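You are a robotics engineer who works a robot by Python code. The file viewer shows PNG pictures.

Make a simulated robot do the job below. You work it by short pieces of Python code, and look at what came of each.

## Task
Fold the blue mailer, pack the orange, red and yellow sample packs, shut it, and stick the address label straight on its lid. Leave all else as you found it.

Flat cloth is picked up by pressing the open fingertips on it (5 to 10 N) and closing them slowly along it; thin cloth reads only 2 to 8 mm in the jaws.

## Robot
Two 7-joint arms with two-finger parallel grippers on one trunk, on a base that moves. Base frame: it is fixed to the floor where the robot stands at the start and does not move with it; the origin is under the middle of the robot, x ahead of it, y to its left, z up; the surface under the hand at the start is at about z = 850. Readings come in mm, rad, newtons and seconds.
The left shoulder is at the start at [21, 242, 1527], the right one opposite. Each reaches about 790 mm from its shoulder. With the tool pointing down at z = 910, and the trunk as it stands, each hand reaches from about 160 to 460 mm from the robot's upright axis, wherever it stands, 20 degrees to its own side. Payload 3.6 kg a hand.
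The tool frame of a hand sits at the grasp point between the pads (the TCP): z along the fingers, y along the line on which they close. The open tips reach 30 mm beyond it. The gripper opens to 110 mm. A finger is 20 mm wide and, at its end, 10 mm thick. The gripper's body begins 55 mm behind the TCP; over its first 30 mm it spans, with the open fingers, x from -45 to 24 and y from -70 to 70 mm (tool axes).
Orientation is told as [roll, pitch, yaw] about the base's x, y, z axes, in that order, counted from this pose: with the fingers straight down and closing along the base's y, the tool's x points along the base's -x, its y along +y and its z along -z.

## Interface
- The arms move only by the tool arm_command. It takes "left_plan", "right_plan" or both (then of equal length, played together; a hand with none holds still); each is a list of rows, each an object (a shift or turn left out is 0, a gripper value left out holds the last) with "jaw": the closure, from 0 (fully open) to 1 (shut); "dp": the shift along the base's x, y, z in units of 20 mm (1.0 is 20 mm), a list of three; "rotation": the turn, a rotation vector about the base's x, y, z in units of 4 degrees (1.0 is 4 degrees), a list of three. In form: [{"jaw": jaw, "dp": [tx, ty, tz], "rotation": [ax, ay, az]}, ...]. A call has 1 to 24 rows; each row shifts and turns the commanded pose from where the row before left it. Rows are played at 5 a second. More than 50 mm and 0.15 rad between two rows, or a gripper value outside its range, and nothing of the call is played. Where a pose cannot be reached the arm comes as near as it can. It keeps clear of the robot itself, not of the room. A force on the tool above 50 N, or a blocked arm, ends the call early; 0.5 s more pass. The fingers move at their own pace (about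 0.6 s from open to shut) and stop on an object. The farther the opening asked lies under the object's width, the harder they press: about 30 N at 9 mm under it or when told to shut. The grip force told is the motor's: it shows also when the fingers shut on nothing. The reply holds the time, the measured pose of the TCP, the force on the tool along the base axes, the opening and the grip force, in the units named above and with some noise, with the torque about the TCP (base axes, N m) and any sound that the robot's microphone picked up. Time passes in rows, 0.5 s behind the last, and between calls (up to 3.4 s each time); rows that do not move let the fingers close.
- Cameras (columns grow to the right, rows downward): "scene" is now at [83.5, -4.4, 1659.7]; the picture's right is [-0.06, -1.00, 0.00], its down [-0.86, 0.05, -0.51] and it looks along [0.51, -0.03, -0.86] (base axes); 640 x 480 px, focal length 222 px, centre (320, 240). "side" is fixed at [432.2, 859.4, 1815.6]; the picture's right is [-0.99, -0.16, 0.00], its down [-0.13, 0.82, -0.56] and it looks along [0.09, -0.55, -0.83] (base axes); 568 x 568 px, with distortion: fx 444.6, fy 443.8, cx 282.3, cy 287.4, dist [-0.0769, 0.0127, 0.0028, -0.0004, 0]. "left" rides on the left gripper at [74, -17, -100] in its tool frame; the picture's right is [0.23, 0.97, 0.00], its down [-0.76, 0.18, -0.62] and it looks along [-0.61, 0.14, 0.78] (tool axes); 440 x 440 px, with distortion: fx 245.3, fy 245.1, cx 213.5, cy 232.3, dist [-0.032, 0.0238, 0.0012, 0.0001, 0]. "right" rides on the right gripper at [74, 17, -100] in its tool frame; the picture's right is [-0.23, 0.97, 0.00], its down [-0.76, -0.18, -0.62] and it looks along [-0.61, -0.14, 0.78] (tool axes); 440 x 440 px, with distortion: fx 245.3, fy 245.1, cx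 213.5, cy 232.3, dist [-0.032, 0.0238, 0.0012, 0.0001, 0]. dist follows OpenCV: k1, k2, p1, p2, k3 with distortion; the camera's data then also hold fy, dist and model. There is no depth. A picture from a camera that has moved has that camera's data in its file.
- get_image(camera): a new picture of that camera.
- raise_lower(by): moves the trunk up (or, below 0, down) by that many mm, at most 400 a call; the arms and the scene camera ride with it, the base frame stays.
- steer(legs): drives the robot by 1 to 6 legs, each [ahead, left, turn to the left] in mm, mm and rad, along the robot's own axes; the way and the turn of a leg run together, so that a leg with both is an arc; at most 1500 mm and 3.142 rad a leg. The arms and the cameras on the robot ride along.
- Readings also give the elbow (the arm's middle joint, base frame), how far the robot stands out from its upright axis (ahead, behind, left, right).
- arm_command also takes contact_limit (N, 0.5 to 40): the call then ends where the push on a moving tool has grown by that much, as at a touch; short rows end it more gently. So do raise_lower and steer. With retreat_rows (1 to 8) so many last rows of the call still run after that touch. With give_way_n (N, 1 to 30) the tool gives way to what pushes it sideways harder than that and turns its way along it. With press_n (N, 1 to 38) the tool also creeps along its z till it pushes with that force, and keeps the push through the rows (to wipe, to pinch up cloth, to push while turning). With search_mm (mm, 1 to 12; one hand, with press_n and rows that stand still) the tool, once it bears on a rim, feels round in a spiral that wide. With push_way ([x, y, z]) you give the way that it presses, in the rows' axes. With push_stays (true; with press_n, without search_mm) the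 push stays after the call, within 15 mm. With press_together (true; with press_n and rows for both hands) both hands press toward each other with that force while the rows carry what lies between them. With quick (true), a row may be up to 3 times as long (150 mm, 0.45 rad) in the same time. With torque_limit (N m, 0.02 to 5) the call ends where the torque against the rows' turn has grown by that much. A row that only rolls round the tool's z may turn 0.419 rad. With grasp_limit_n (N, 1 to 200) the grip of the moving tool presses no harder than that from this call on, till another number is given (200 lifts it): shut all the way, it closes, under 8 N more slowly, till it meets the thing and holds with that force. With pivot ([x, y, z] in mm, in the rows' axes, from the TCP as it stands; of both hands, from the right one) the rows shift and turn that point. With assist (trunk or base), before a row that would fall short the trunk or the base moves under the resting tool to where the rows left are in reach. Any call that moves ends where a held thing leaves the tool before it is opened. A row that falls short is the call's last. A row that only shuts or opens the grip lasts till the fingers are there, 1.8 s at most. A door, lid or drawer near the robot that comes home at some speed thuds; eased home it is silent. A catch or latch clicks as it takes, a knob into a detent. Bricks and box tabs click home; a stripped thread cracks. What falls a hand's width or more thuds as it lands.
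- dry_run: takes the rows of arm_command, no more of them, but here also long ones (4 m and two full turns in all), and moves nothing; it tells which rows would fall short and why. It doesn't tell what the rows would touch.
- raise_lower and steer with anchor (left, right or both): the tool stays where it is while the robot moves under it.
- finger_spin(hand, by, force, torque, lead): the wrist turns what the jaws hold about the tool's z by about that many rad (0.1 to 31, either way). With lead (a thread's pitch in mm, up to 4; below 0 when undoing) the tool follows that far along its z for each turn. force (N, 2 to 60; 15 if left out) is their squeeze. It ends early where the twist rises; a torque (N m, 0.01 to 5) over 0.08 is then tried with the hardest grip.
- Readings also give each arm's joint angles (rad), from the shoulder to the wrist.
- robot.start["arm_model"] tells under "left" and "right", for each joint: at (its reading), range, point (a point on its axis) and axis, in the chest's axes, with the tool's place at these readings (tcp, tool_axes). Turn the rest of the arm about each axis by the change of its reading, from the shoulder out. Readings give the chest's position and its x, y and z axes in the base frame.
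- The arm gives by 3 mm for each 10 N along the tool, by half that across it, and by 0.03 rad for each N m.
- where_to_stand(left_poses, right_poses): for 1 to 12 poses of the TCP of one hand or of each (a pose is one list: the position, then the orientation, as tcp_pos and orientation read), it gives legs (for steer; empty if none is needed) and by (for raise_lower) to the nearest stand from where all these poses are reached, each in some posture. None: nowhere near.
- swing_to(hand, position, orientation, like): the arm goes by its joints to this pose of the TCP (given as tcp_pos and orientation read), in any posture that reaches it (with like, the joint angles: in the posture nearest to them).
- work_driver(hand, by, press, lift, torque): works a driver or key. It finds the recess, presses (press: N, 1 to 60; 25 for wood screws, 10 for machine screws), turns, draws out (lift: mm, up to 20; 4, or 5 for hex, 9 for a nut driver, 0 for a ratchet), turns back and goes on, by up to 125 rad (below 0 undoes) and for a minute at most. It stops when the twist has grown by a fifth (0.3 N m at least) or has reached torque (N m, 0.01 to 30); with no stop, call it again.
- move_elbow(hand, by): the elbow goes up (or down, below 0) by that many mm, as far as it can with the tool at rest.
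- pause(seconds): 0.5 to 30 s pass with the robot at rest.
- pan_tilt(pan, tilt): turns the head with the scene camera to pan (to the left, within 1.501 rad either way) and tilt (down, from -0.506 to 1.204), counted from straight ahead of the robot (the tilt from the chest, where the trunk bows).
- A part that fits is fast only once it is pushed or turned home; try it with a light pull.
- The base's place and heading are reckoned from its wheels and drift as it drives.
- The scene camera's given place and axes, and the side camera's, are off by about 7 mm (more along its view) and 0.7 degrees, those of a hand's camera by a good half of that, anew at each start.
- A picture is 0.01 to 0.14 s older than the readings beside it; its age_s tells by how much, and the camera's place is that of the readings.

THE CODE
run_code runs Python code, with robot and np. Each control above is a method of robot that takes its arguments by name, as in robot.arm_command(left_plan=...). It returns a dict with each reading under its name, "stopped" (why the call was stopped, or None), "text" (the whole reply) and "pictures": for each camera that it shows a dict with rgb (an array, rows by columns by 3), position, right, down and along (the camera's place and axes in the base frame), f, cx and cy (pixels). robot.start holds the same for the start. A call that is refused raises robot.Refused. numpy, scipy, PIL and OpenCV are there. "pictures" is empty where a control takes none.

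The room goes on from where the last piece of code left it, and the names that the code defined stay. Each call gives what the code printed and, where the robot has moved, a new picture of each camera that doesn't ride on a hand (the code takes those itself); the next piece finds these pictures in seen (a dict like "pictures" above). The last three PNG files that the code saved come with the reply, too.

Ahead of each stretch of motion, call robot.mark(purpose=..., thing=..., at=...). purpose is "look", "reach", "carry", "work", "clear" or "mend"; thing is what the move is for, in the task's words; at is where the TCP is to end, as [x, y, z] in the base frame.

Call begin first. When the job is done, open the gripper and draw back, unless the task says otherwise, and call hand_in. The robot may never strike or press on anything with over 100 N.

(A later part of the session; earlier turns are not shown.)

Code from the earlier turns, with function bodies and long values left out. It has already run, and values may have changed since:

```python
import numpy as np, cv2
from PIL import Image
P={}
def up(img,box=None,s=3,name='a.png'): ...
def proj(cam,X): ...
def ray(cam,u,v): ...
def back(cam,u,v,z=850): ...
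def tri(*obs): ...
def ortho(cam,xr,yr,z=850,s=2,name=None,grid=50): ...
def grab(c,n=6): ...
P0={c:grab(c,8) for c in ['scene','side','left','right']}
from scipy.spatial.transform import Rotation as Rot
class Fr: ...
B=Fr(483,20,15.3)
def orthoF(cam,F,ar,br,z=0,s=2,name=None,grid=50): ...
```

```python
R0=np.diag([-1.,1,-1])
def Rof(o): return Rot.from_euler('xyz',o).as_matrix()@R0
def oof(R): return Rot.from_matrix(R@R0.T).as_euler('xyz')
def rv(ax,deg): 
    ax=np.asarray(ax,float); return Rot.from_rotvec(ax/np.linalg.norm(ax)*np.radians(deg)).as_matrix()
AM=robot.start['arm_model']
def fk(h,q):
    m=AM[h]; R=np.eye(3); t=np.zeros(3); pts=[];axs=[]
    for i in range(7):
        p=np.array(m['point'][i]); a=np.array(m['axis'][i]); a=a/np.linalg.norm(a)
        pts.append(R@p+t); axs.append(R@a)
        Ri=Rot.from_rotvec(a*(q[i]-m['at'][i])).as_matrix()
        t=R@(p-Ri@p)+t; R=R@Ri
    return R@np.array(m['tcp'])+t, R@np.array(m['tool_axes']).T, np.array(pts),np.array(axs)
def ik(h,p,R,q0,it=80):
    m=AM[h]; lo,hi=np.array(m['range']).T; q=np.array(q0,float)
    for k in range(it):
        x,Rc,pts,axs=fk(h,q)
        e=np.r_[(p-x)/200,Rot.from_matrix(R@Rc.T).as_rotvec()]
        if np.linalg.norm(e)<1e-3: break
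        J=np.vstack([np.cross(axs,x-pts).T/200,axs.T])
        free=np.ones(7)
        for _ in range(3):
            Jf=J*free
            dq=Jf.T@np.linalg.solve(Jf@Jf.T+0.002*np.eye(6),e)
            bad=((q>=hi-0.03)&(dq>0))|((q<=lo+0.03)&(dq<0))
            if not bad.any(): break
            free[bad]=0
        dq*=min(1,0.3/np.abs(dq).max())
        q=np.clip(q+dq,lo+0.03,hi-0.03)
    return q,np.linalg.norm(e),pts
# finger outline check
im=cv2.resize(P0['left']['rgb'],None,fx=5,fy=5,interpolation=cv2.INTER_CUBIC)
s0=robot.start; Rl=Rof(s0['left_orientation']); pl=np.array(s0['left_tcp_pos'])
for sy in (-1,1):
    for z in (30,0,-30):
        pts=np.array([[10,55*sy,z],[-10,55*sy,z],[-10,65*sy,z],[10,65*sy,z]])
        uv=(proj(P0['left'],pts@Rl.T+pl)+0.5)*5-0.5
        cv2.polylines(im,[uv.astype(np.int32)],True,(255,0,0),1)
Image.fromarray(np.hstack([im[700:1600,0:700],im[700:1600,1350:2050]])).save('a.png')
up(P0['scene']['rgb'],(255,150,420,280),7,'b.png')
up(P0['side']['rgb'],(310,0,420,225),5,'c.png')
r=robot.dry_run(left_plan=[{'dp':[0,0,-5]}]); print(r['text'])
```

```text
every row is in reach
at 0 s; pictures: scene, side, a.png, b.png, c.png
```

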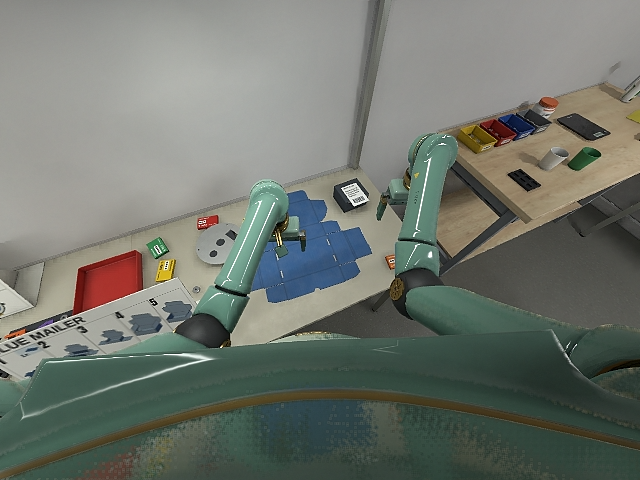

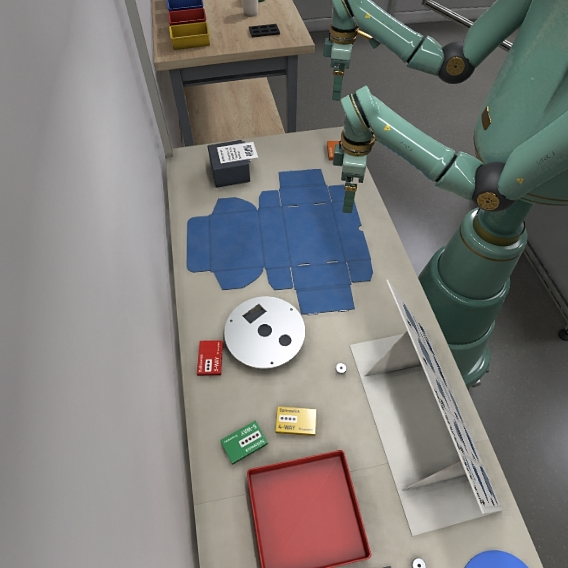

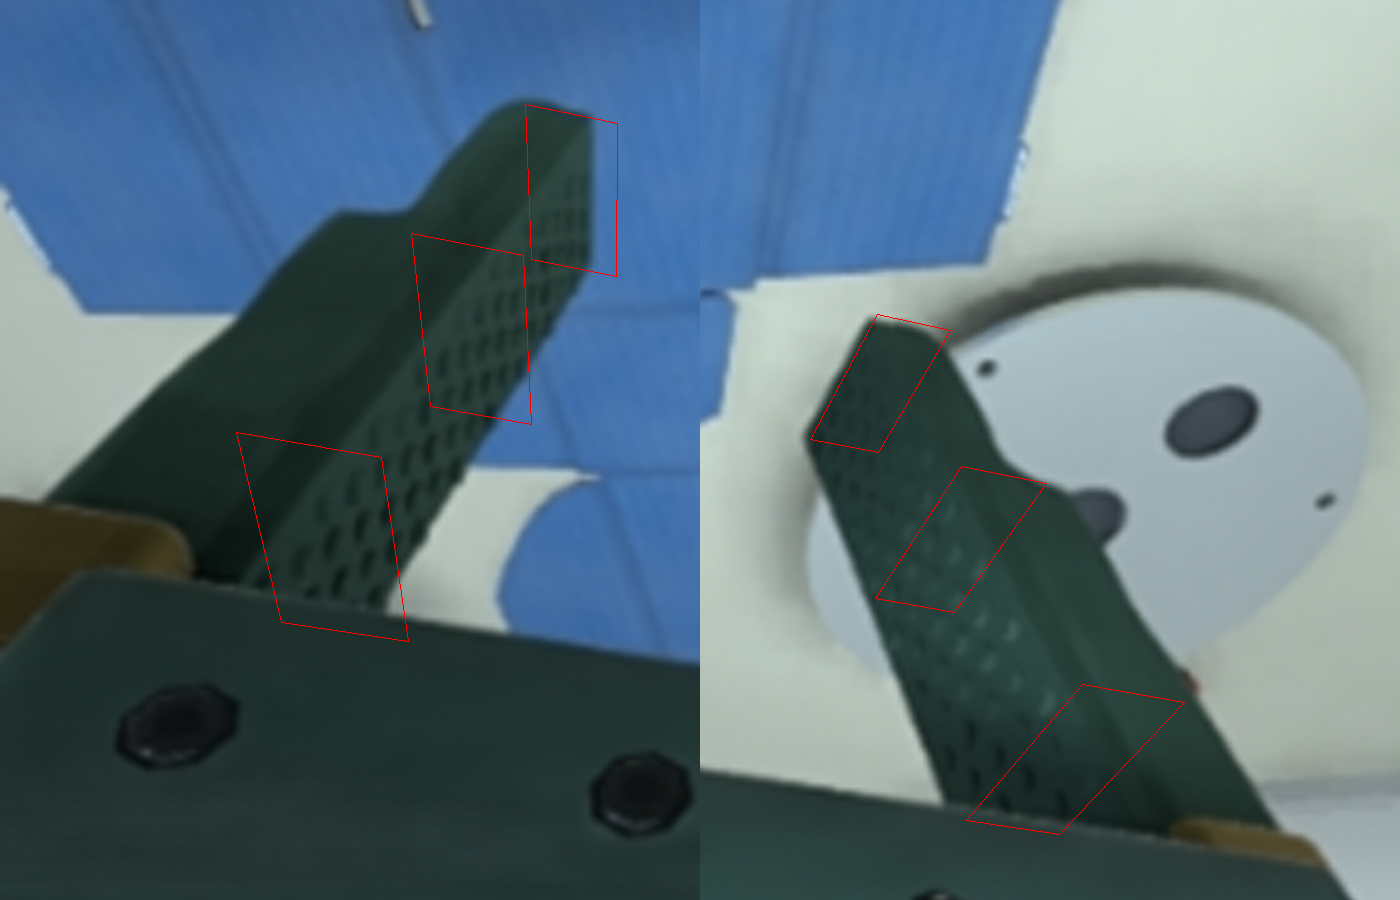

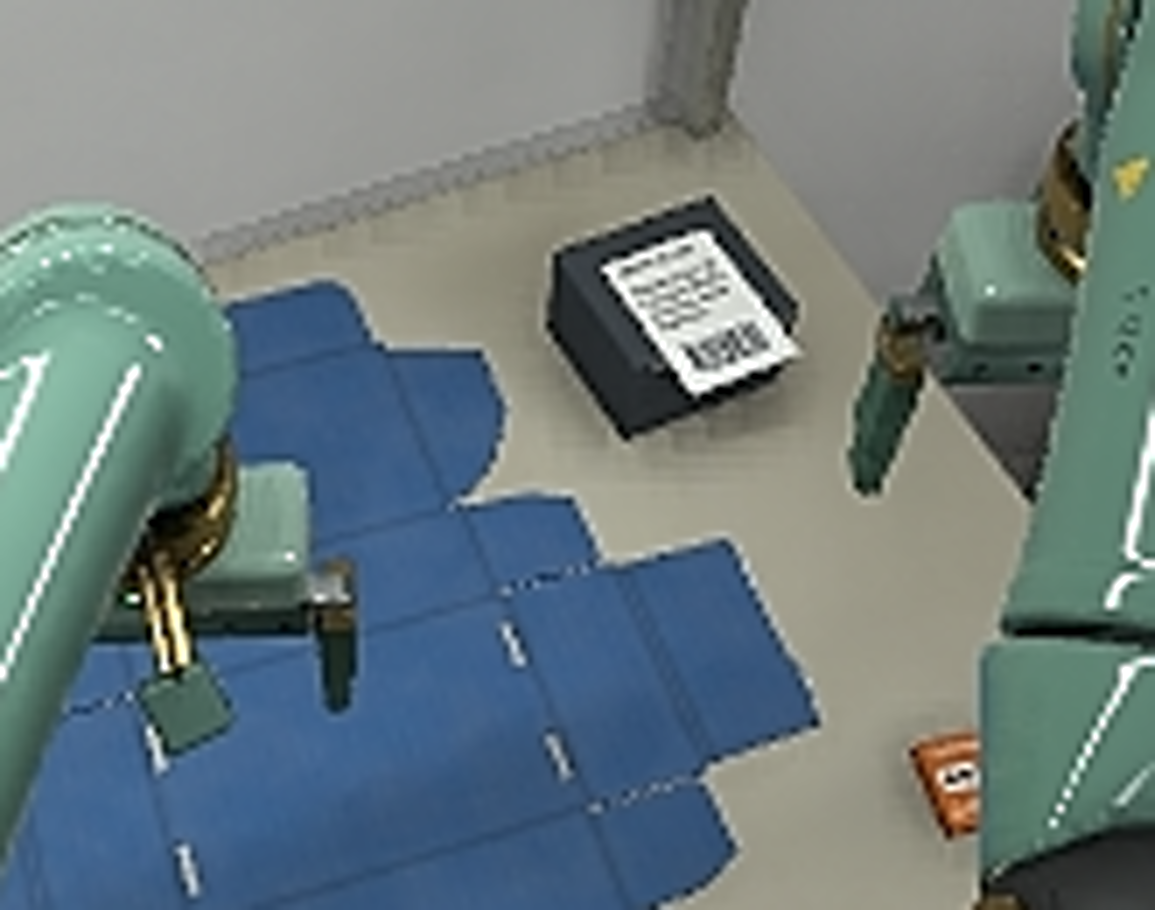

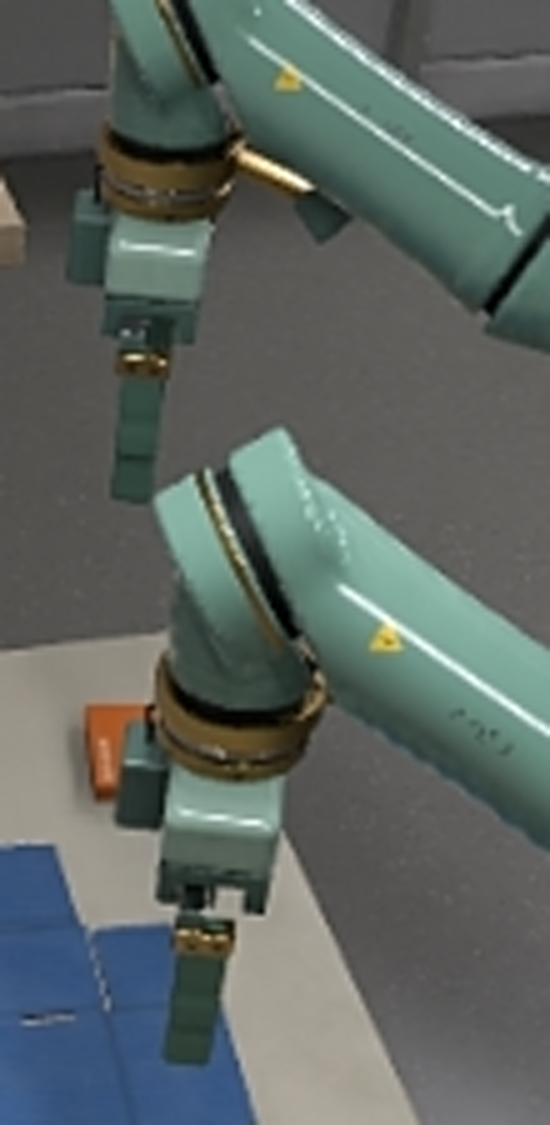

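```python
S=dict(robot.start)
def show(r,hs=('left','right')):
    global S
    S=r
    print('t',r['clock'],'stopped',r['stopped'])
    for h in hs:
        p=np.array(r[h+'_tcp_pos']);R=B.R.T@Rof(r[h+'_orientation'])
        print(h,'B',np.round(B.l(p),1),'rpy',np.round(np.degrees(oof(R)),1),'F',np.round(np.array(r[h+'_contact_force'])@B.R,1),'M',np.round(np.array(r[h+'_moment'])@B.R,2),'open',r[h+'_opening'],r[h+'_finger_force'],'elb',np.round(B.l(r[h+'_elbow'])),'q',np.round(r[h+'_joint angles'],2))
    for l in r['text'].split('\n'):
        if not any(l.startswith(k) for k in ('left_','right_','clock','trunk travel','stands out','chest axes','head pan','robot x','chest pos')): print('  >',l)
def leg_to(x,y,th):
    x0,y0,t0=S['robot x, y, heading']; d=Rot.from_euler('z',-t0).apply([x-x0,y-y0,0])[:2]; dt=th-t0
    if abs(dt)<1e-4: return [float(d[0]),float(d[1]),0.]
    V=np.array([[np.sin(dt),-(1-np.cos(dt))],[1-np.cos(dt),np.sin(dt)]])/dt
    v=np.linalg.solve(V,d); return [float(v[0]),float(v[1]),float(dt)]
tgt=B.w([-465,10,0]); L=leg_to(tgt[0],tgt[1],np.radians(15.3)); print(L)
robot.mark(purpose='reach',thing='blue mailer',at=[float(v) for v in B.w([-60,93,120])])
r=robot.steer(legs=[L]); show(r); print(r['robot x, y, heading'])
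P1={c:grab(c,6) for c in ['scene','side','left','right']}
up(P1['scene']['rgb'],(0,200,260,400),5,'a.png')
```

```text
[20.51535647333381, -98.83418362829283, 0.26803537555513246]
t 2.4 stopped None
left B [-61.1  88.9 258. ] rpy [0.1 0.2 0.1] F [ 0.6 -0.3 -0.5] M [0.04 0.02 0.03] open 109.8 0.0 elb [-316.  218.  391.] q [ 0.34 -0.06 -0.45  1.54  0.99 -2.38  1.37]
right B [  -0.6 -254.6  314.3] rpy [ 0.1  0.1 -0. ] F [-0.   0.6  0.7] M [ 0.02  0.03 -0.01] open 110.0 0.1 elb [-268. -182.  423.] q [ 0.51 -0.2   0.29  1.52  1.77  2.56  1.81]
[33.2, -96.9, 0.266]
at 2 s; pictures: scene, side, a.png
```

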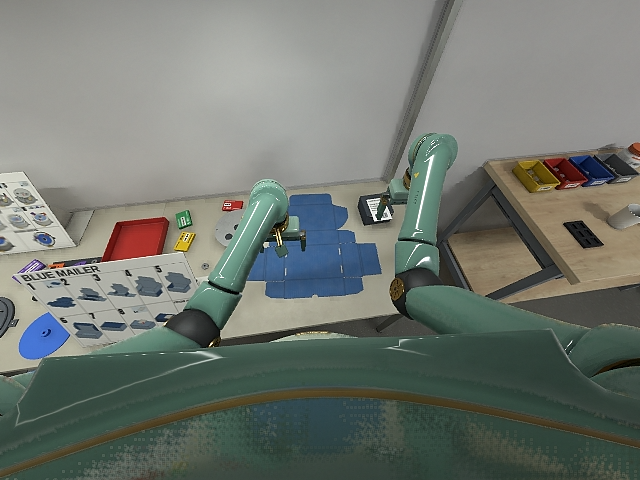

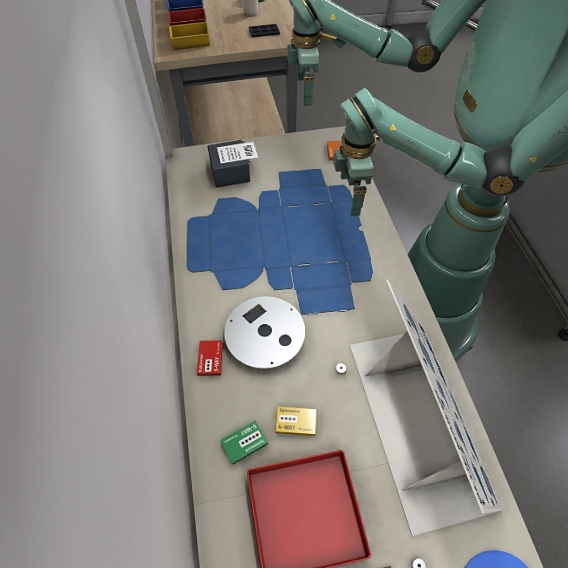

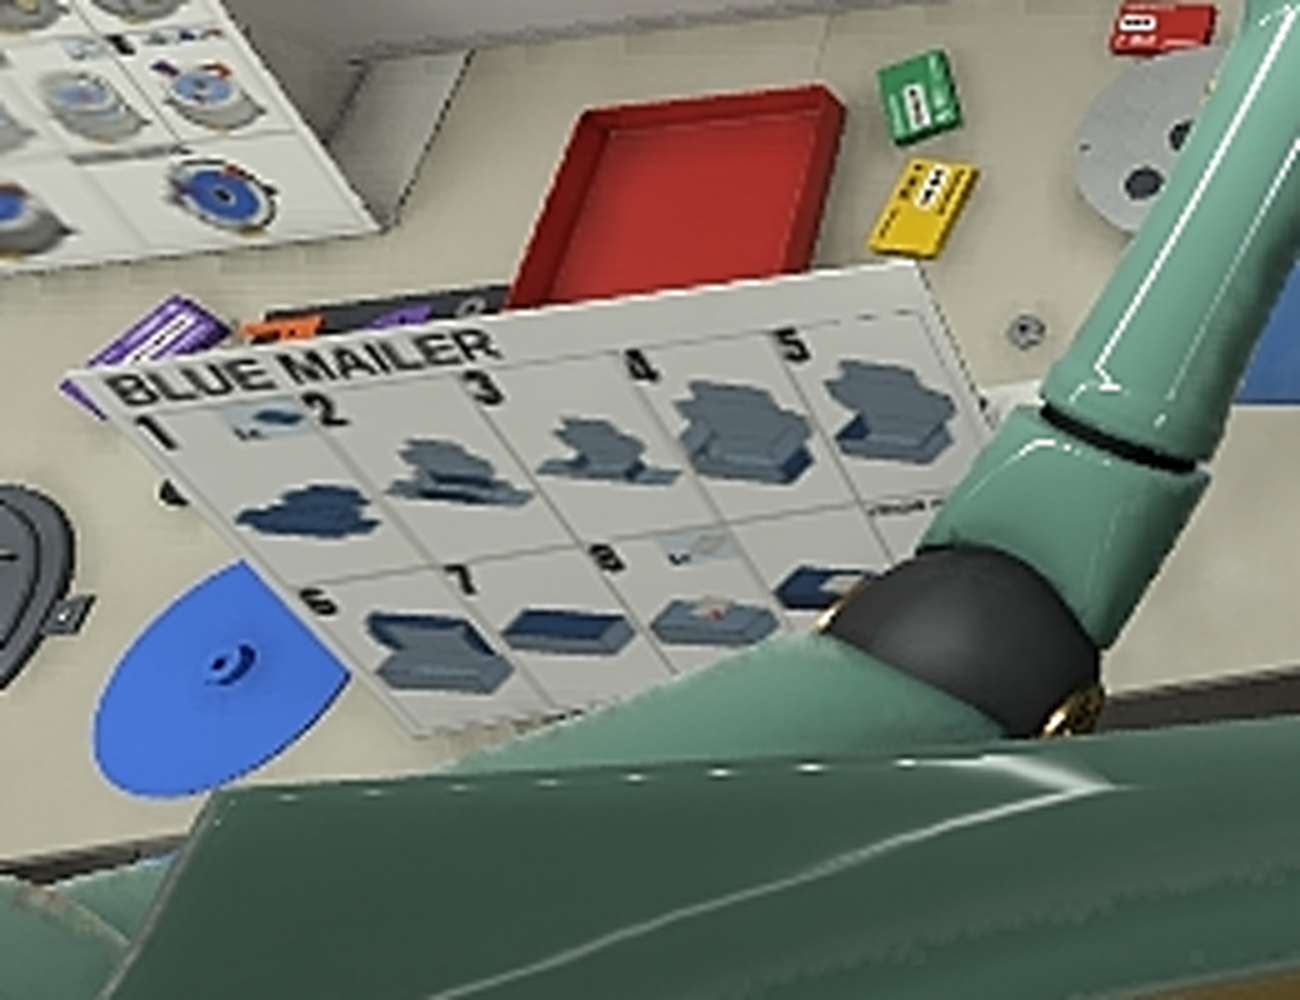

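```python
robot.mark(purpose='reach',thing='blue mailer',at=[float(v) for v in B.w([-61,89,118])])
r=robot.raise_lower(by=-140); show(r); print(r['chest position'],r['chest axes'],r['robot x, y, heading'])
P2={c:grab(c,6) for c in ['scene','side','left','right']}
# ---- box model (own frame: a to the lid, b left, z up) ----
HA,HB,HW=74.5,115.5,70.5
def hinge(p,ax,deg):
    T=np.eye(4);R=rv(ax,deg);T[:3,:3]=R;T[:3,3]=np.array(p)-R@np.array(p);return T
def boxmodel(A):
    g=lambda k:A.get(k,0.); zt=0.75; out={}
    def put(n,T,pts): out[n]=np.array([[x,y,zt] for x,y in pts])@T[:3,:3].T+T[:3,3]
    I=np.eye(4)
    put('floor',I,[(-HA,-HB),(-HA,HB),(HA,HB),(HA,-HB)])
    Tf=hinge([-HA,0,zt],[0,1,0],g('f')); Tb=hinge([HA,0,zt],[0,-1,0],g('b'))
    put('f',Tf,[(-HA,-113),(-145,-113),(-145,-11),(-135,0),(-145,11),(-145,113),(-HA,113)])
    put('b',Tb,[(HA,-113),(145,-113),(145,113),(HA,113)])
    Tl=Tb@hinge([145,0,zt],[0,-1,0],g('lid')); put('lid',Tl,[(145,-105),(290,-105),(290,105),(145,105)])
    Tt=Tl@hinge([290,0,zt],[0,-1,0],g('t')); put('t',Tt,[(290,-103),(338,-101),(350,-96),(355,-85),(355,85),(350,96),(338,101),(290,103)])
    for s,n in ((1,'L'),(-1,'R')):
        for T,sg,k in ((Tf,-1,'f'),(Tb,1,'b')):
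            Te=T@hinge([0,113*s,zt],[s,0,0],g(k+n))
            put(k+n,Te,[(sg*a,s*b) for a,b in [(77,113),(77,179),(81,183),(127,183),(140,158),(143,113)]])
        Td=Tl@hinge([0,105*s,zt],[s,0,0],g('d'+n))
        put('d'+n,Td,[(a,s*b) for a,b in [(148,105),(149,113),(159,130),(177,145),(208,166),(261,167),(282,105)]])
        To=hinge([0,HB*s,zt],[s,0,0],g('o'+n)); put('o'+n,To,[(-HA,s*HB),(-HA,s*188),(HA,s*188),(HA,s*HB)])
        Ti=To@hinge([0,188*s,zt],[s,0,0],g('i'+n)/2)@hinge([0,193*s,zt],[s,0,0],g('i'+n)/2)
        put('i'+n,Ti,[(-71,s*193),(-68.5,s*263.5),(68.5,s*263.5),(71,s*193)])
        for sg in (1,-1): put('slot%s%d'%(n,sg),I,[(sg*24,s*107),(sg*54,s*107),(sg*54,s*112),(sg*24,s*112)])
    return out
def overlay(cam,F,A,s=2,box=None,name=None,skip=(),extra=()):
    im=cv2.resize(cam['rgb'],None,fx=s,fy=s,interpolation=cv2.INTER_CUBIC)
    polys=[F.w(p) for n,p in boxmodel(A).items() if n not in skip]+list(extra)
    for W in polys:
        W=np.vstack([W,W[:1]])
        for i in range(len(W)-1):
            Q=np.linspace(W[i],W[i+1],14)
            d=(Q-cam['position']); zz=d@cam['along']; ok=zz>0.45*np.linalg.norm(d,axis=1)
            if ok.sum()<2: continue
            uv=(proj(cam,Q[ok])+0.5)*s-0.5
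            cv2.polylines(im,[np.round(uv*8).astype(np.int32)],False,(255,60,0),1,cv2.LINE_AA,3)
    if box: im=im[int(box[1]*s):int(box[3]*s),int(box[0]*s):int(box[2]*s)]
    if name: Image.fromarray(im).save(name)
    return im
X=Fr(*B.w([1,0,0])[:2],15.3)
overlay(P2['left'],X,{},2.5,name='a.png');overlay(P2['right'],X,{},2.5,name='b.png')
up(P2['scene']['rgb'],(0,200,260,400),5,'c.png')
```

```text
t 4.7 stopped None
left B [-61.1  90.9 117.6] rpy [0.1 0.1 0.1] F [-0.7  0.1 -0.4] M [ 0.05  0.03 -0.01] open 109.8 0.0 elb [-316.  216.  247.] q [ 0.34 -0.06 -0.45  1.58  1.   -2.41  1.39]
right B [  -1.5 -253.5  175.4] rpy [-0.1  0.1 -0. ] F [-0.2 -0.5 -1.1] M [ 0.   -0.03 -0.05] open 110.0 0.0 elb [-265. -183.  277.] q [ 0.51 -0.2   0.29  1.57  1.74  2.61  1.76]
[43.5, -92.4, 1385.5] [[0.9642, 0.2638, -0.0279], [-0.2639, 0.9645, 0.0], [0.0269, 0.0074, 0.9996]] [33.0, -96.6, 0.266]
at 5 s; pictures: scene, side, a.png, b.png, c.png
```

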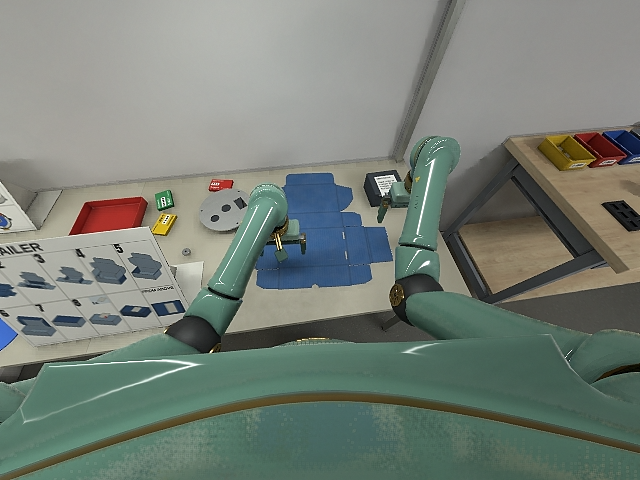

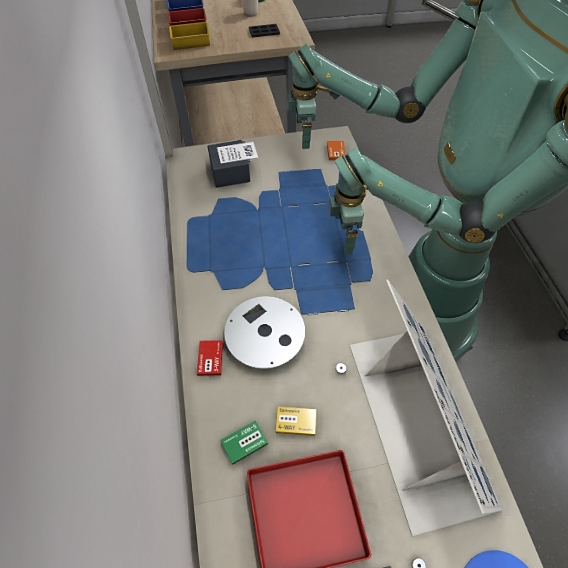

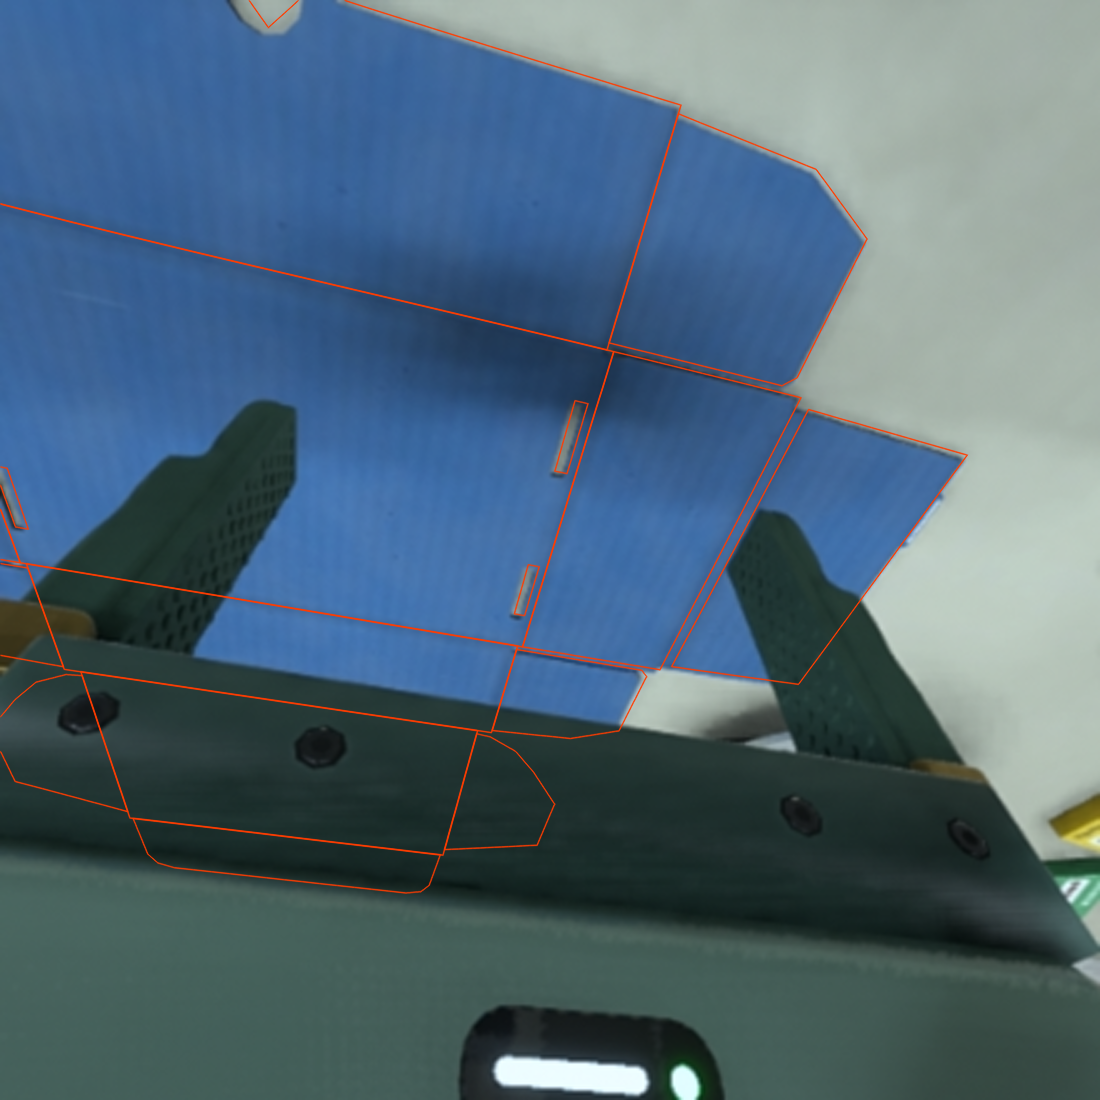

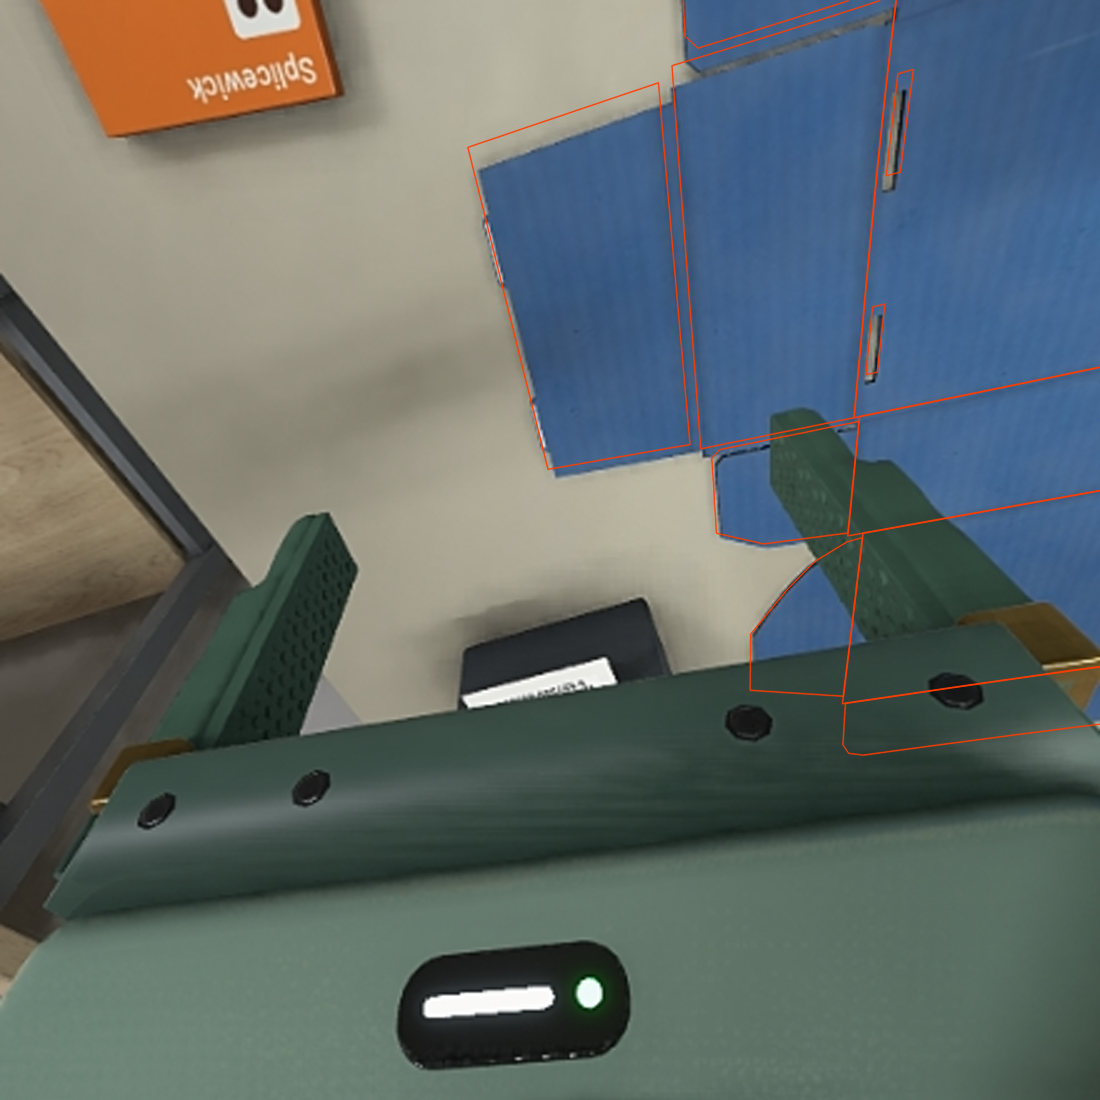

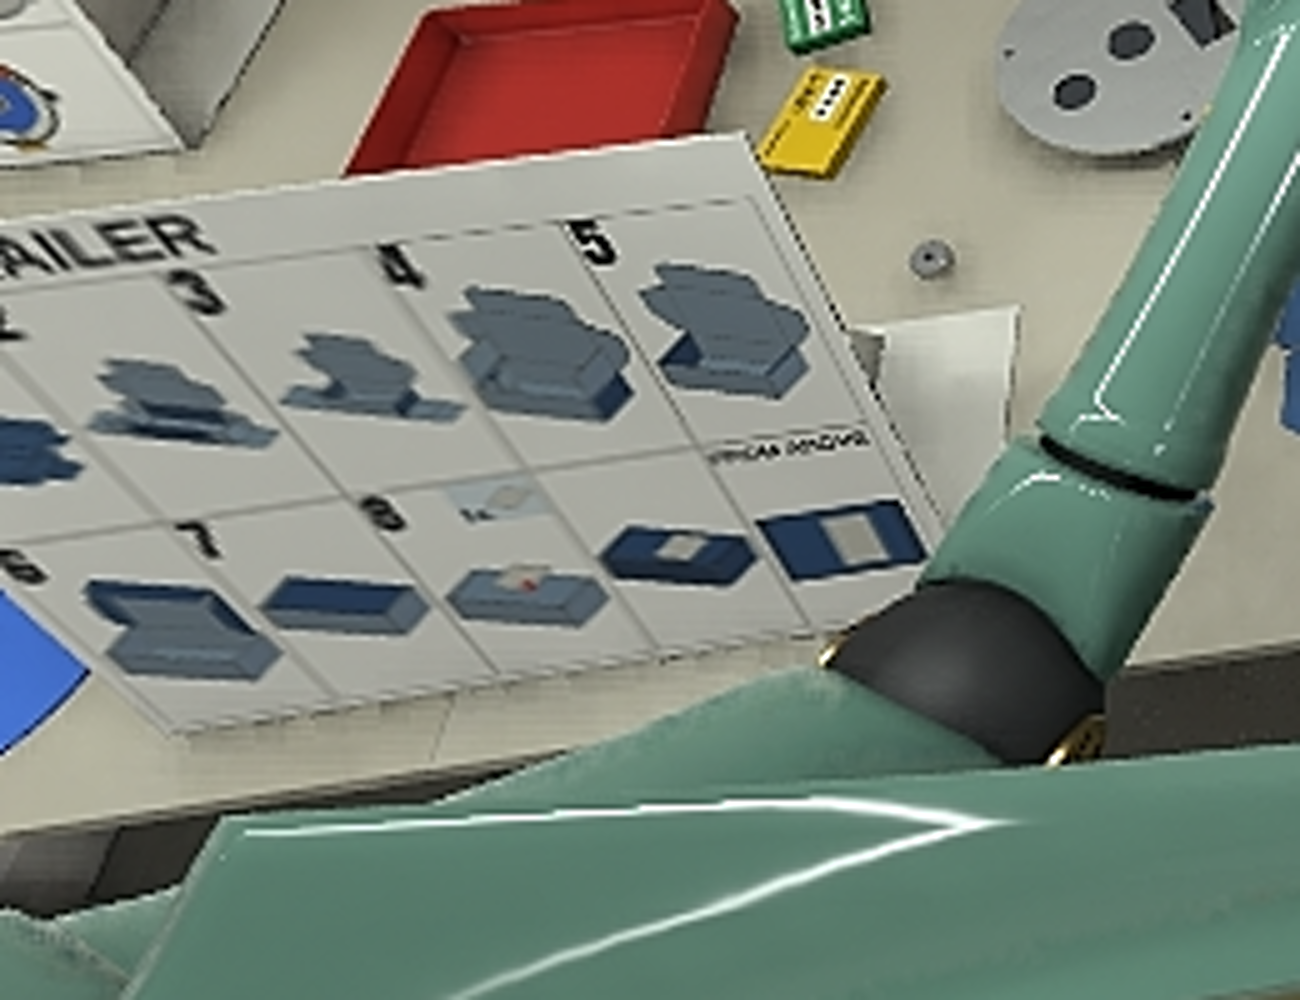

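```python
from scipy.optimize import least_squares
from scipy.ndimage import map_coordinates
CAL={c:np.zeros(6) for c in ['left','right','side','scene']}
def corr(cam,c6):
    M=np.array([cam['right'],cam['down'],cam['along']]).T
    U,_,Vt=np.linalg.svd(M);M=U@Vt
    M2=M@Rot.from_rotvec(np.radians(c6[3:])).as_matrix()
    o=dict(cam);o['position']=cam['position']+M@c6[:3];o['right'],o['down'],o['along']=M2.T;return o
D0=dict(fw=145,ear=183,inn=263.5,i0=71,i1=68.5,df=166.5,tk=355,e0=143,e1=140,dfa=282,dfb=261)
def outline(d):
    E=[]
    for s in (1,-1):
        E+=[((-d['fw'],s*14),(-d['fw'],s*110)),((-d['e0'],s*116),(-d['e1'],s*155)),((-124,s*d['ear']),(-84,s*d['ear'])),
            ((124,s*d['ear']),(84,s*d['ear'])),((d['e0']-0.8,s*128),(d['e1'],s*155)),
            ((-d['i0'],s*196),(-d['i1'],s*260)),((d['i0'],s*196),(d['i1'],s*260)),
            ((-21,s*d['inn']),(21,s*d['inn'])),((-66,s*d['inn']),(-56,s*d['inn'])),((66,s*d['inn']),(56,s*d['inn'])),
            ((212,s*d['df']),(258,s*d['df'])),((d['dfa']-2,s*111),(d['dfb']+2,s*161)),((d['tk'],0),(d['tk'],s*80))]
    return np.array([np.linspace(list(a)+[0.75],list(b)+[0.75],8) for a,b in E])
def findedges(cam,W,rng=5):
    uv=proj(cam,W);tan=np.gradient(uv,axis=1);tan/=np.linalg.norm(tan,axis=-1,keepdims=True);nr=np.stack([-tan[...,1],tan[...,0]],-1)
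    img=cam['rgb'].astype(float);H,Wd=img.shape[:2];ts=np.arange(-rng-2.5,rng+2.51,0.25);out=[]
    for i in range(W.shape[0]):
        for j in range(W.shape[1]):
            if (W[i,j]-cam['position'])@cam['along']<50: continue
            q=uv[i,j]+ts[:,None]*nr[i,j]
            if q.min()<2 or q[:,0].max()>Wd-3 or q[:,1].max()>H-3: continue
            c=np.stack([map_coordinates(img[...,k],[q[:,1],q[:,0]],order=1) for k in range(3)],-1)
            a,b=c[:5].mean(0),c[-5:].mean(0)
            isb=lambda x:x[2]-x[0]>45 and x[2]-x[1]>20
            ist=lambda x:x[0]>115 and abs(x[0]-x[2])<35 and abs(x[1]-x[0])<28
            if not((isb(a) and ist(b)) or (isb(b) and ist(a))): continue
            m=(a[0]+b[0])/2;sg=np.sign(c[:,0]-m);k=np.where(sg[1:]!=sg[:-1])[0]
            if len(k)!=1: continue
            k=k[0];t=ts[k]+0.25*(m-c[k,0])/(c[k+1,0]-c[k,0])
            out.append((i,j,*(uv[i,j]+t*nr[i,j]),*nr[i,j]))
    return np.array(out)
views=[(P0,'left',0),(P0,'right',0),(P0,'side',0),(P0,'scene',0),(P1,'left',1),(P1,'right',1),(P1,'scene',1),(P2,'left',1),(P2,'right',1),(P2,'scene',1)]
cams=['left','right','side','scene'];keys=list(D0)
def unpack(x):
    C={c:x[6*i:6*i+6] for i,c in enumerate(cams)}
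    F=[Fr(x[24],x[25],x[26],x[30]),Fr(x[24]+x[27],x[25]+x[28],x[26]+x[29],x[30])]
    return C,F,{k:D0[k]+x[31+i] for i,k in enumerate(keys)}
x=np.zeros(31+len(keys));x[24:27]=[*X.o[:2],15.3];x[30]=850
for it,rng in enumerate((7,4,2,2)):
    C,F,d=unpack(x);obs=[findedges(corr(Pv[c],C[c]),F[k].w(outline(d)),rng) for Pv,c,k in views]
    def res(x):
        C,F,d=unpack(x);O=outline(d);r=[]
        for (Pv,c,k),o in zip(views,obs):
            if len(o)==0: continue
            uv=proj(corr(Pv[c],C[c]),F[k].w(O[o[:,0].astype(int),o[:,1].astype(int)]))
            r.append(((uv-o[:,2:4])*o[:,4:6]).sum(1)/0.6)
        for c in cams: r.append(C[c]/(np.array([2.5]*3+[0.3]*3)*(1 if c in('left','right') else 1.8)))
        r.append(x[27:30]/[2,2,0.2]);r.append([(x[30]-850)/3]);r.append(x[31:]/3)
        return np.concatenate(r)
    sol=least_squares(res,x,loss='soft_l1');x=sol.x
    print([len(o) for o in obs],np.sqrt(np.mean(sol.fun**2)))
C,F,d=unpack(x);print({c:np.round(v,2) for c,v in C.items()},np.round(x[24:31],2),{k:round(v,1) for k,v in d.items()})
sd=np.sqrt(np.diag(np.linalg.inv(sol.jac.T@sol.jac)));print(np.round(sd,2))
overlay(corr(P2['right'],C['right']),F[1],{},2.5,name='b.png')
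```

```text
[125, 51, 188, 113, 85, 76, 127, 52, 43, 110] 1.0554507349710296
[135, 59, 188, 120, 90, 85, 133, 53, 58, 118] 0.3448212083211098
[137, 63, 191, 123, 93, 85, 139, 55, 58, 124] 0.3364952991536407
[137, 63, 191, 123, 93, 85, 139, 55, 58, 124] 0.33693531345554795
{'left': array([ 1.08, -0.23,  1.74, -0.1 ,  0.23, -0.38]), 'right': array([ 0.01, -0.19, -5.67,  0.42, -0.03,  0.5 ]), 'side': array([ 8.000e-01, -5.830e+00,  1.326e+01, -2.300e-01, -1.300e-01,
        1.000e-02]), 'scene': array([-0.87, -4.51,  6.25, -0.21,  0.38, -0.53])} [ 4.8430e+02  2.3400e+01  1.5700e+01  4.3000e-01 -1.1300e+00 -2.4000e-01
  8.5047e+02] {'fw': np.float64(144.1), 'ear': np.float64(181.6), 'inn': np.float64(261.7), 'i0': np.float64(71.1), 'i1': np.float64(68.4), 'df': np.float64(165.4), 'tk': np.float64(352.3), 'e0': np.float64(142.0), 'e1': np.float64(139.3), 'dfa': np.float64(281.5), 'dfb': np.float64(259.5)}
[1.81 1.63 2.26 0.06 0.14 0.17 1.78 1.77 2.48 0.08 0.14 0.18 3.47 2.98
 3.46 0.12 0.14 0.2  2.52 2.18 2.57 0.1  0.16 0.2  2.03 1.83 0.21 0.48
 0.55 0.04 1.99 0.31 0.33 0.46 0.22 0.22 0.37 0.84 0.32 0.33 0.82 0.81]
at 5 s; pictures: b.png
```

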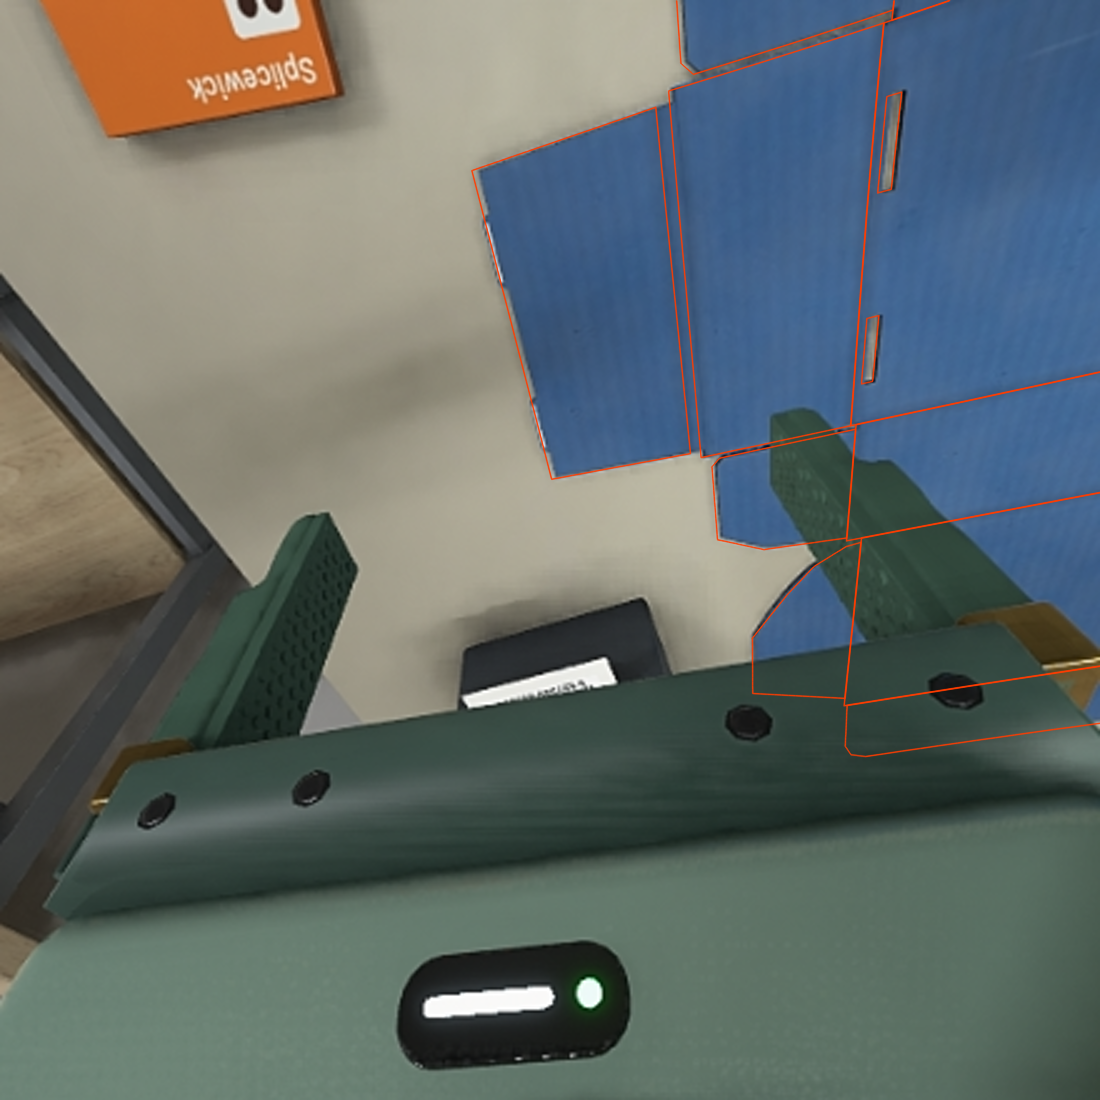

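```python
from scipy.spatial.transform import Slerp
from scipy.interpolate import PchipInterpolator
CAL=C; X=F[1]; X.o[2]=850.
def cg(c,n=5): 
    p=grab(c,n); q=corr(p,CAL[c]); q['raw']=p; return q
def jaw(w): return float(np.clip(1-w/110.,0,1))
def ori(F,yaw=0,left=0,back=0): return F.R@rv([1,0,0],-left)@rv([0,1,0],-back)@rv([0,0,1],yaw)@R0
TIP=np.array([0,0,30.])
def pose(F,p,R,w,pt=TIP): return (F.w(p)-R@np.asarray(pt,float),R,w)
CMD={}
def sync(h,w=None):
    R=Rof(S[h+'_orientation']);CMD[h]=(np.array(S[h+'_tcp_pos'],float),R,CMD[h][2] if w is None else w)
sync('left',110);sync('right',110)
def seglen(a,b,v,om): return max(np.linalg.norm(a[0]-b[0])/v,np.degrees(Rot.from_matrix(b[1]@a[1].T).magnitude())/om,1e-3)
def sample(start,wps,v=200,om=36,n=None,smooth=True):
    W=[start]+list(wps); t=np.r_[0,np.cumsum([seglen(W[i],W[i+1],v,om) for i in range(len(W)-1)])]
    Ps=np.array([w[0] for w in W]); fp=PchipInterpolator(t,Ps) if (smooth and len(W)>2) else (lambda u:np.array([np.interp(u,t,Ps[:,k]) for k in range(3)]).T)
    sl=Slerp(t,Rot.from_matrix([w[1] for w in W])); N=n or max(2,int(np.ceil(t[-1]*5))+1)
    while True:
        wt=np.ones(N); 
        if N>2: wt[0]=wt[-1]=0.5
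        u=np.clip(np.cumsum(wt)/wt.sum()*t[-1],0,t[-1])
        out=list(zip(fp(u),sl(u).as_matrix(),np.interp(u,t,[w[2] for w in W])))
        Q=[start]+out
        if n or max(seglen(Q[i],Q[i+1],49,8.5) for i in range(N))<=1: return out
        N+=1
def torows(start,poses):
    rows=[];p=start
    for q in poses:
        rows.append({'jaw':jaw(q[2]),'dp':[float(v) for v in (q[0]-p[0])/20],'rotation':[float(v) for v in np.degrees(Rot.from_matrix(q[1]@p[1].T).as_rotvec())/4]});p=q
    return rows
def plan(left=None,right=None,v=200,om=36,smooth=True):
    W={h:w for h,w in (('left',left),('right',right)) if w}
    N=max(len(sample(CMD[h],w,v,om,smooth=smooth)) for h,w in W.items())
    return {h:sample(CMD[h],w,v,om,n=N,smooth=smooth) for h,w in W.items()}
def dry(T):
    N=len(next(iter(T.values())));k=max(1,int(np.ceil(N/24)));idx=sorted(set(list(range(k-1,N,k))+[N-1]))[-24:]
    r=robot.dry_run(**{h+'_plan':torows(CMD[h],[t[i] for i in idx]) for h,t in T.items()});print(N,'rows:',r['text']);return r['text'].startswith('every row')
def play(T,quiet=False,**kw):
    global S
    N=len(next(iter(T.values())));nc=int(np.ceil(N/24));ch=int(np.ceil(N/nc))
    for i in range(0,N,ch):
        r=robot.arm_command(**{h+'_plan':torows(CMD[h],t[i:i+ch]) for h,t in T.items()},**kw);S=r
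        for h,t in T.items(): CMD[h]=t[i:i+ch][-1]
        if r['stopped']:
            for h in T: sync(h)
            break
    if not quiet: show(r)
    for h in T: print(' ',h,'meas-cmd',np.round((np.array(r[h+'_tcp_pos'])-CMD[h][0])@B.R,1),np.round(np.degrees(Rot.from_matrix(Rof(r[h+'_orientation'])@CMD[h][1].T).as_rotvec())@B.R,1))
    return r
def mark(purpose,thing,T,h): robot.mark(purpose=purpose,thing=thing,at=[float(v) for v in T[h][-1][0]])
RL=ori(X,-90,left=10); RR=ori(X,90,left=-0)
T=plan(left=[pose(X,[25,72,45],ori(X,-70,left=8),58),pose(X,[37,70,9],RL,50)],right=[pose(X,[-130,-130,110],ori(X,55),65),pose(X,[-215,-75,50],RR,36)])
dry(T)
```

```text
14 rows: right hand would fall short: row 4, 5, 6, 7, 8, 9 (row 4: the arm would meet the robot's body; short by 4.0 mm and 0.017 rad; another posture of the arm reaches the last pose; with assist the robot looks for a place from which the rows are in reach)
at 5 s; pictures: scene, side
```

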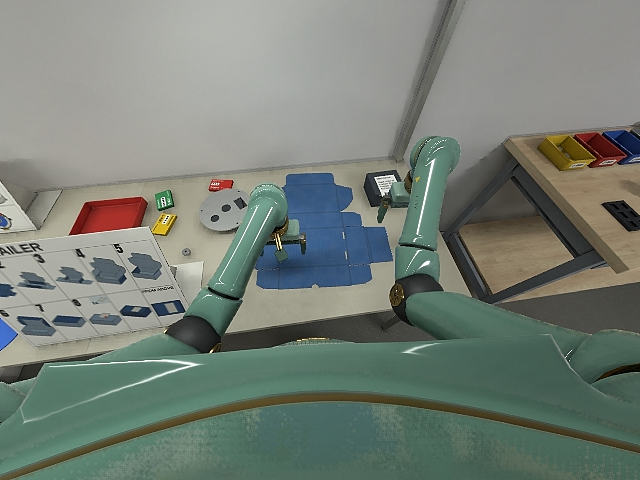

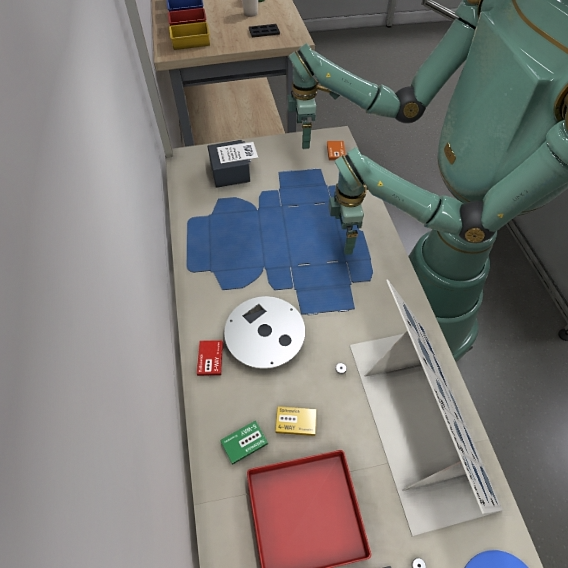

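```python
for wps in ([pose(X,[-215,-75,50],RR,36)],
            [pose(X,[-100,-200,70],ori(X,45),65),pose(X,[-215,-75,40],RR,36)],
            [pose(X,[-120,-220,70],ori(X,45),65),pose(X,[-215,-90,30],RR,36)],
            [pose(X,[-60,-200,60],ori(X,45),65),pose(X,[-215,-90,30],ori(X,90,left=-10),36)]):
    dry(plan(right=wps))
dry(plan(left=[pose(X,[25,72,45],ori(X,-70,left=8),58),pose(X,[37,70,9],RL,50),pose(X,[-63,80,0],RL,50)]))
def chest():
    return np.array(S['chest position']),np.array(S['chest axes']).T
c,Rc=chest()
for h in ('left','right'):
    x_,R_,pts,axs=fk(h,S[h+'_joint angles']);print(h,B.l(Rc@x_+c),B.l(pts@Rc.T+c).round())
```

```text
14 rows: every row is in reach
14 rows: every row is in reach
14 rows: every row is in reach
14 rows: every row is in reach
17 rows: every row is in reach
left [-61.50129396  90.40737431 117.67799318] [[-434.  181.  535.]
 [-434.  249.  535.]
 [-406.  243.  446.]
 [-314.  217.  247.]
 [-227.  175.  248.]
 [ -61.   90.  308.]
 [ -61.   90.  253.]]
right [  -0.91121827 -253.71808728  175.44598559] [[-434. -166.  535.]
 [-434. -234.  535.]
 [-391. -215.  454.]
 [-266. -180.  276.]
 [-173. -200.  287.]
 [  -1. -254.  365.]
 [  -1. -254.  310.]]
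at 5 s; pictures: scene, side
```

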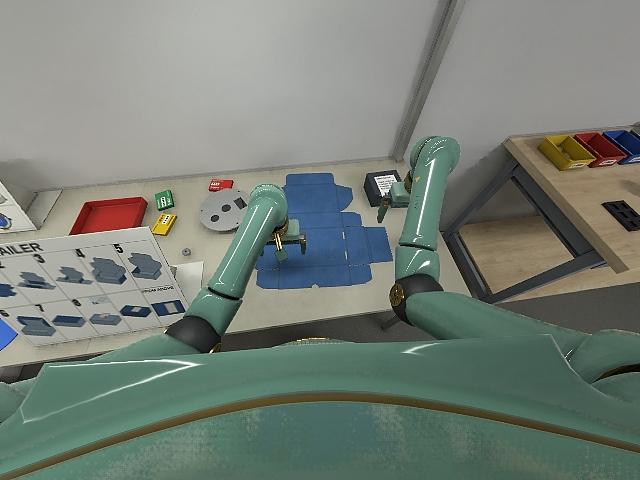

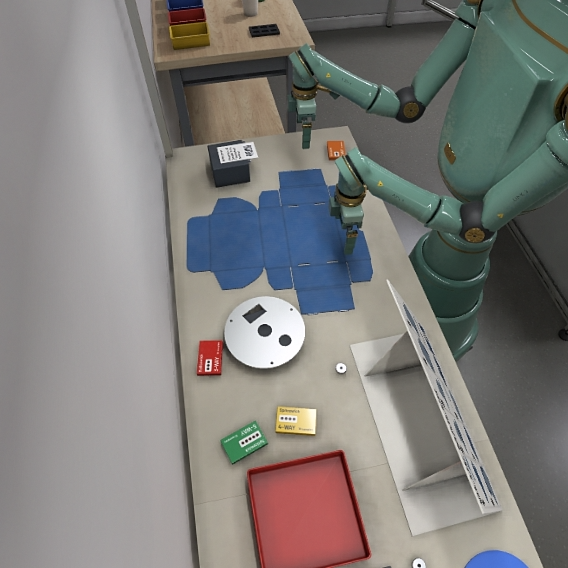

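```python
T=plan(left=[pose(X,[25,72,45],ori(X,-70,left=8),58),pose(X,[37,70,9],RL,50)],right=[pose(X,[-215,-80,45],RR,36)])
if dry(T):
    mark('reach','blue mailer',T,'left'); r=play(T)
    P3={c:cg(c) for c in ['scene','side','left','right']}
    overlay(P3['left'],X,{},2.2,name='a.png');overlay(P3['right'],X,{},2.2,name='b.png')
```

```text
14 rows: every row is in reach
t 8.4 stopped None
left B [38.9 77.4 38. ] rpy [ -0.   -9.9 -89.9] F [-0.4  0.2  0.5] M [-0.   -0.01  0.  ] open 49.8 0.1 elb [-208.  228.  319.] q [ 0.76 -0.   -0.76  0.72  1.08 -1.49 -0.69]
right B [-211.7  -80.    74.8] rpy [-0.1  0.1 90.4] F [ 0.  -0.2  0.6] M [ 0.05 -0.    0.02] open 36.2 0.1 elb [-466. -210.  225.] q [-0.16 -0.03 -0.51  1.96  2.19  2.28  1.2 ]
  > left joints allow a turn about the tool's z of: [2.269, -3.84]
  > right joints allow a turn about the tool's z of: [0.0, -4.887]
  left meas-cmd [-0.2  0.3 -0.5] [ 0.1  0.  -0.1]
  right meas-cmd [ 0.8 -1.1 -0.2] [-0.1 -0.1  0.2]
at 8 s; pictures: scene, side, a.png, b.png
```

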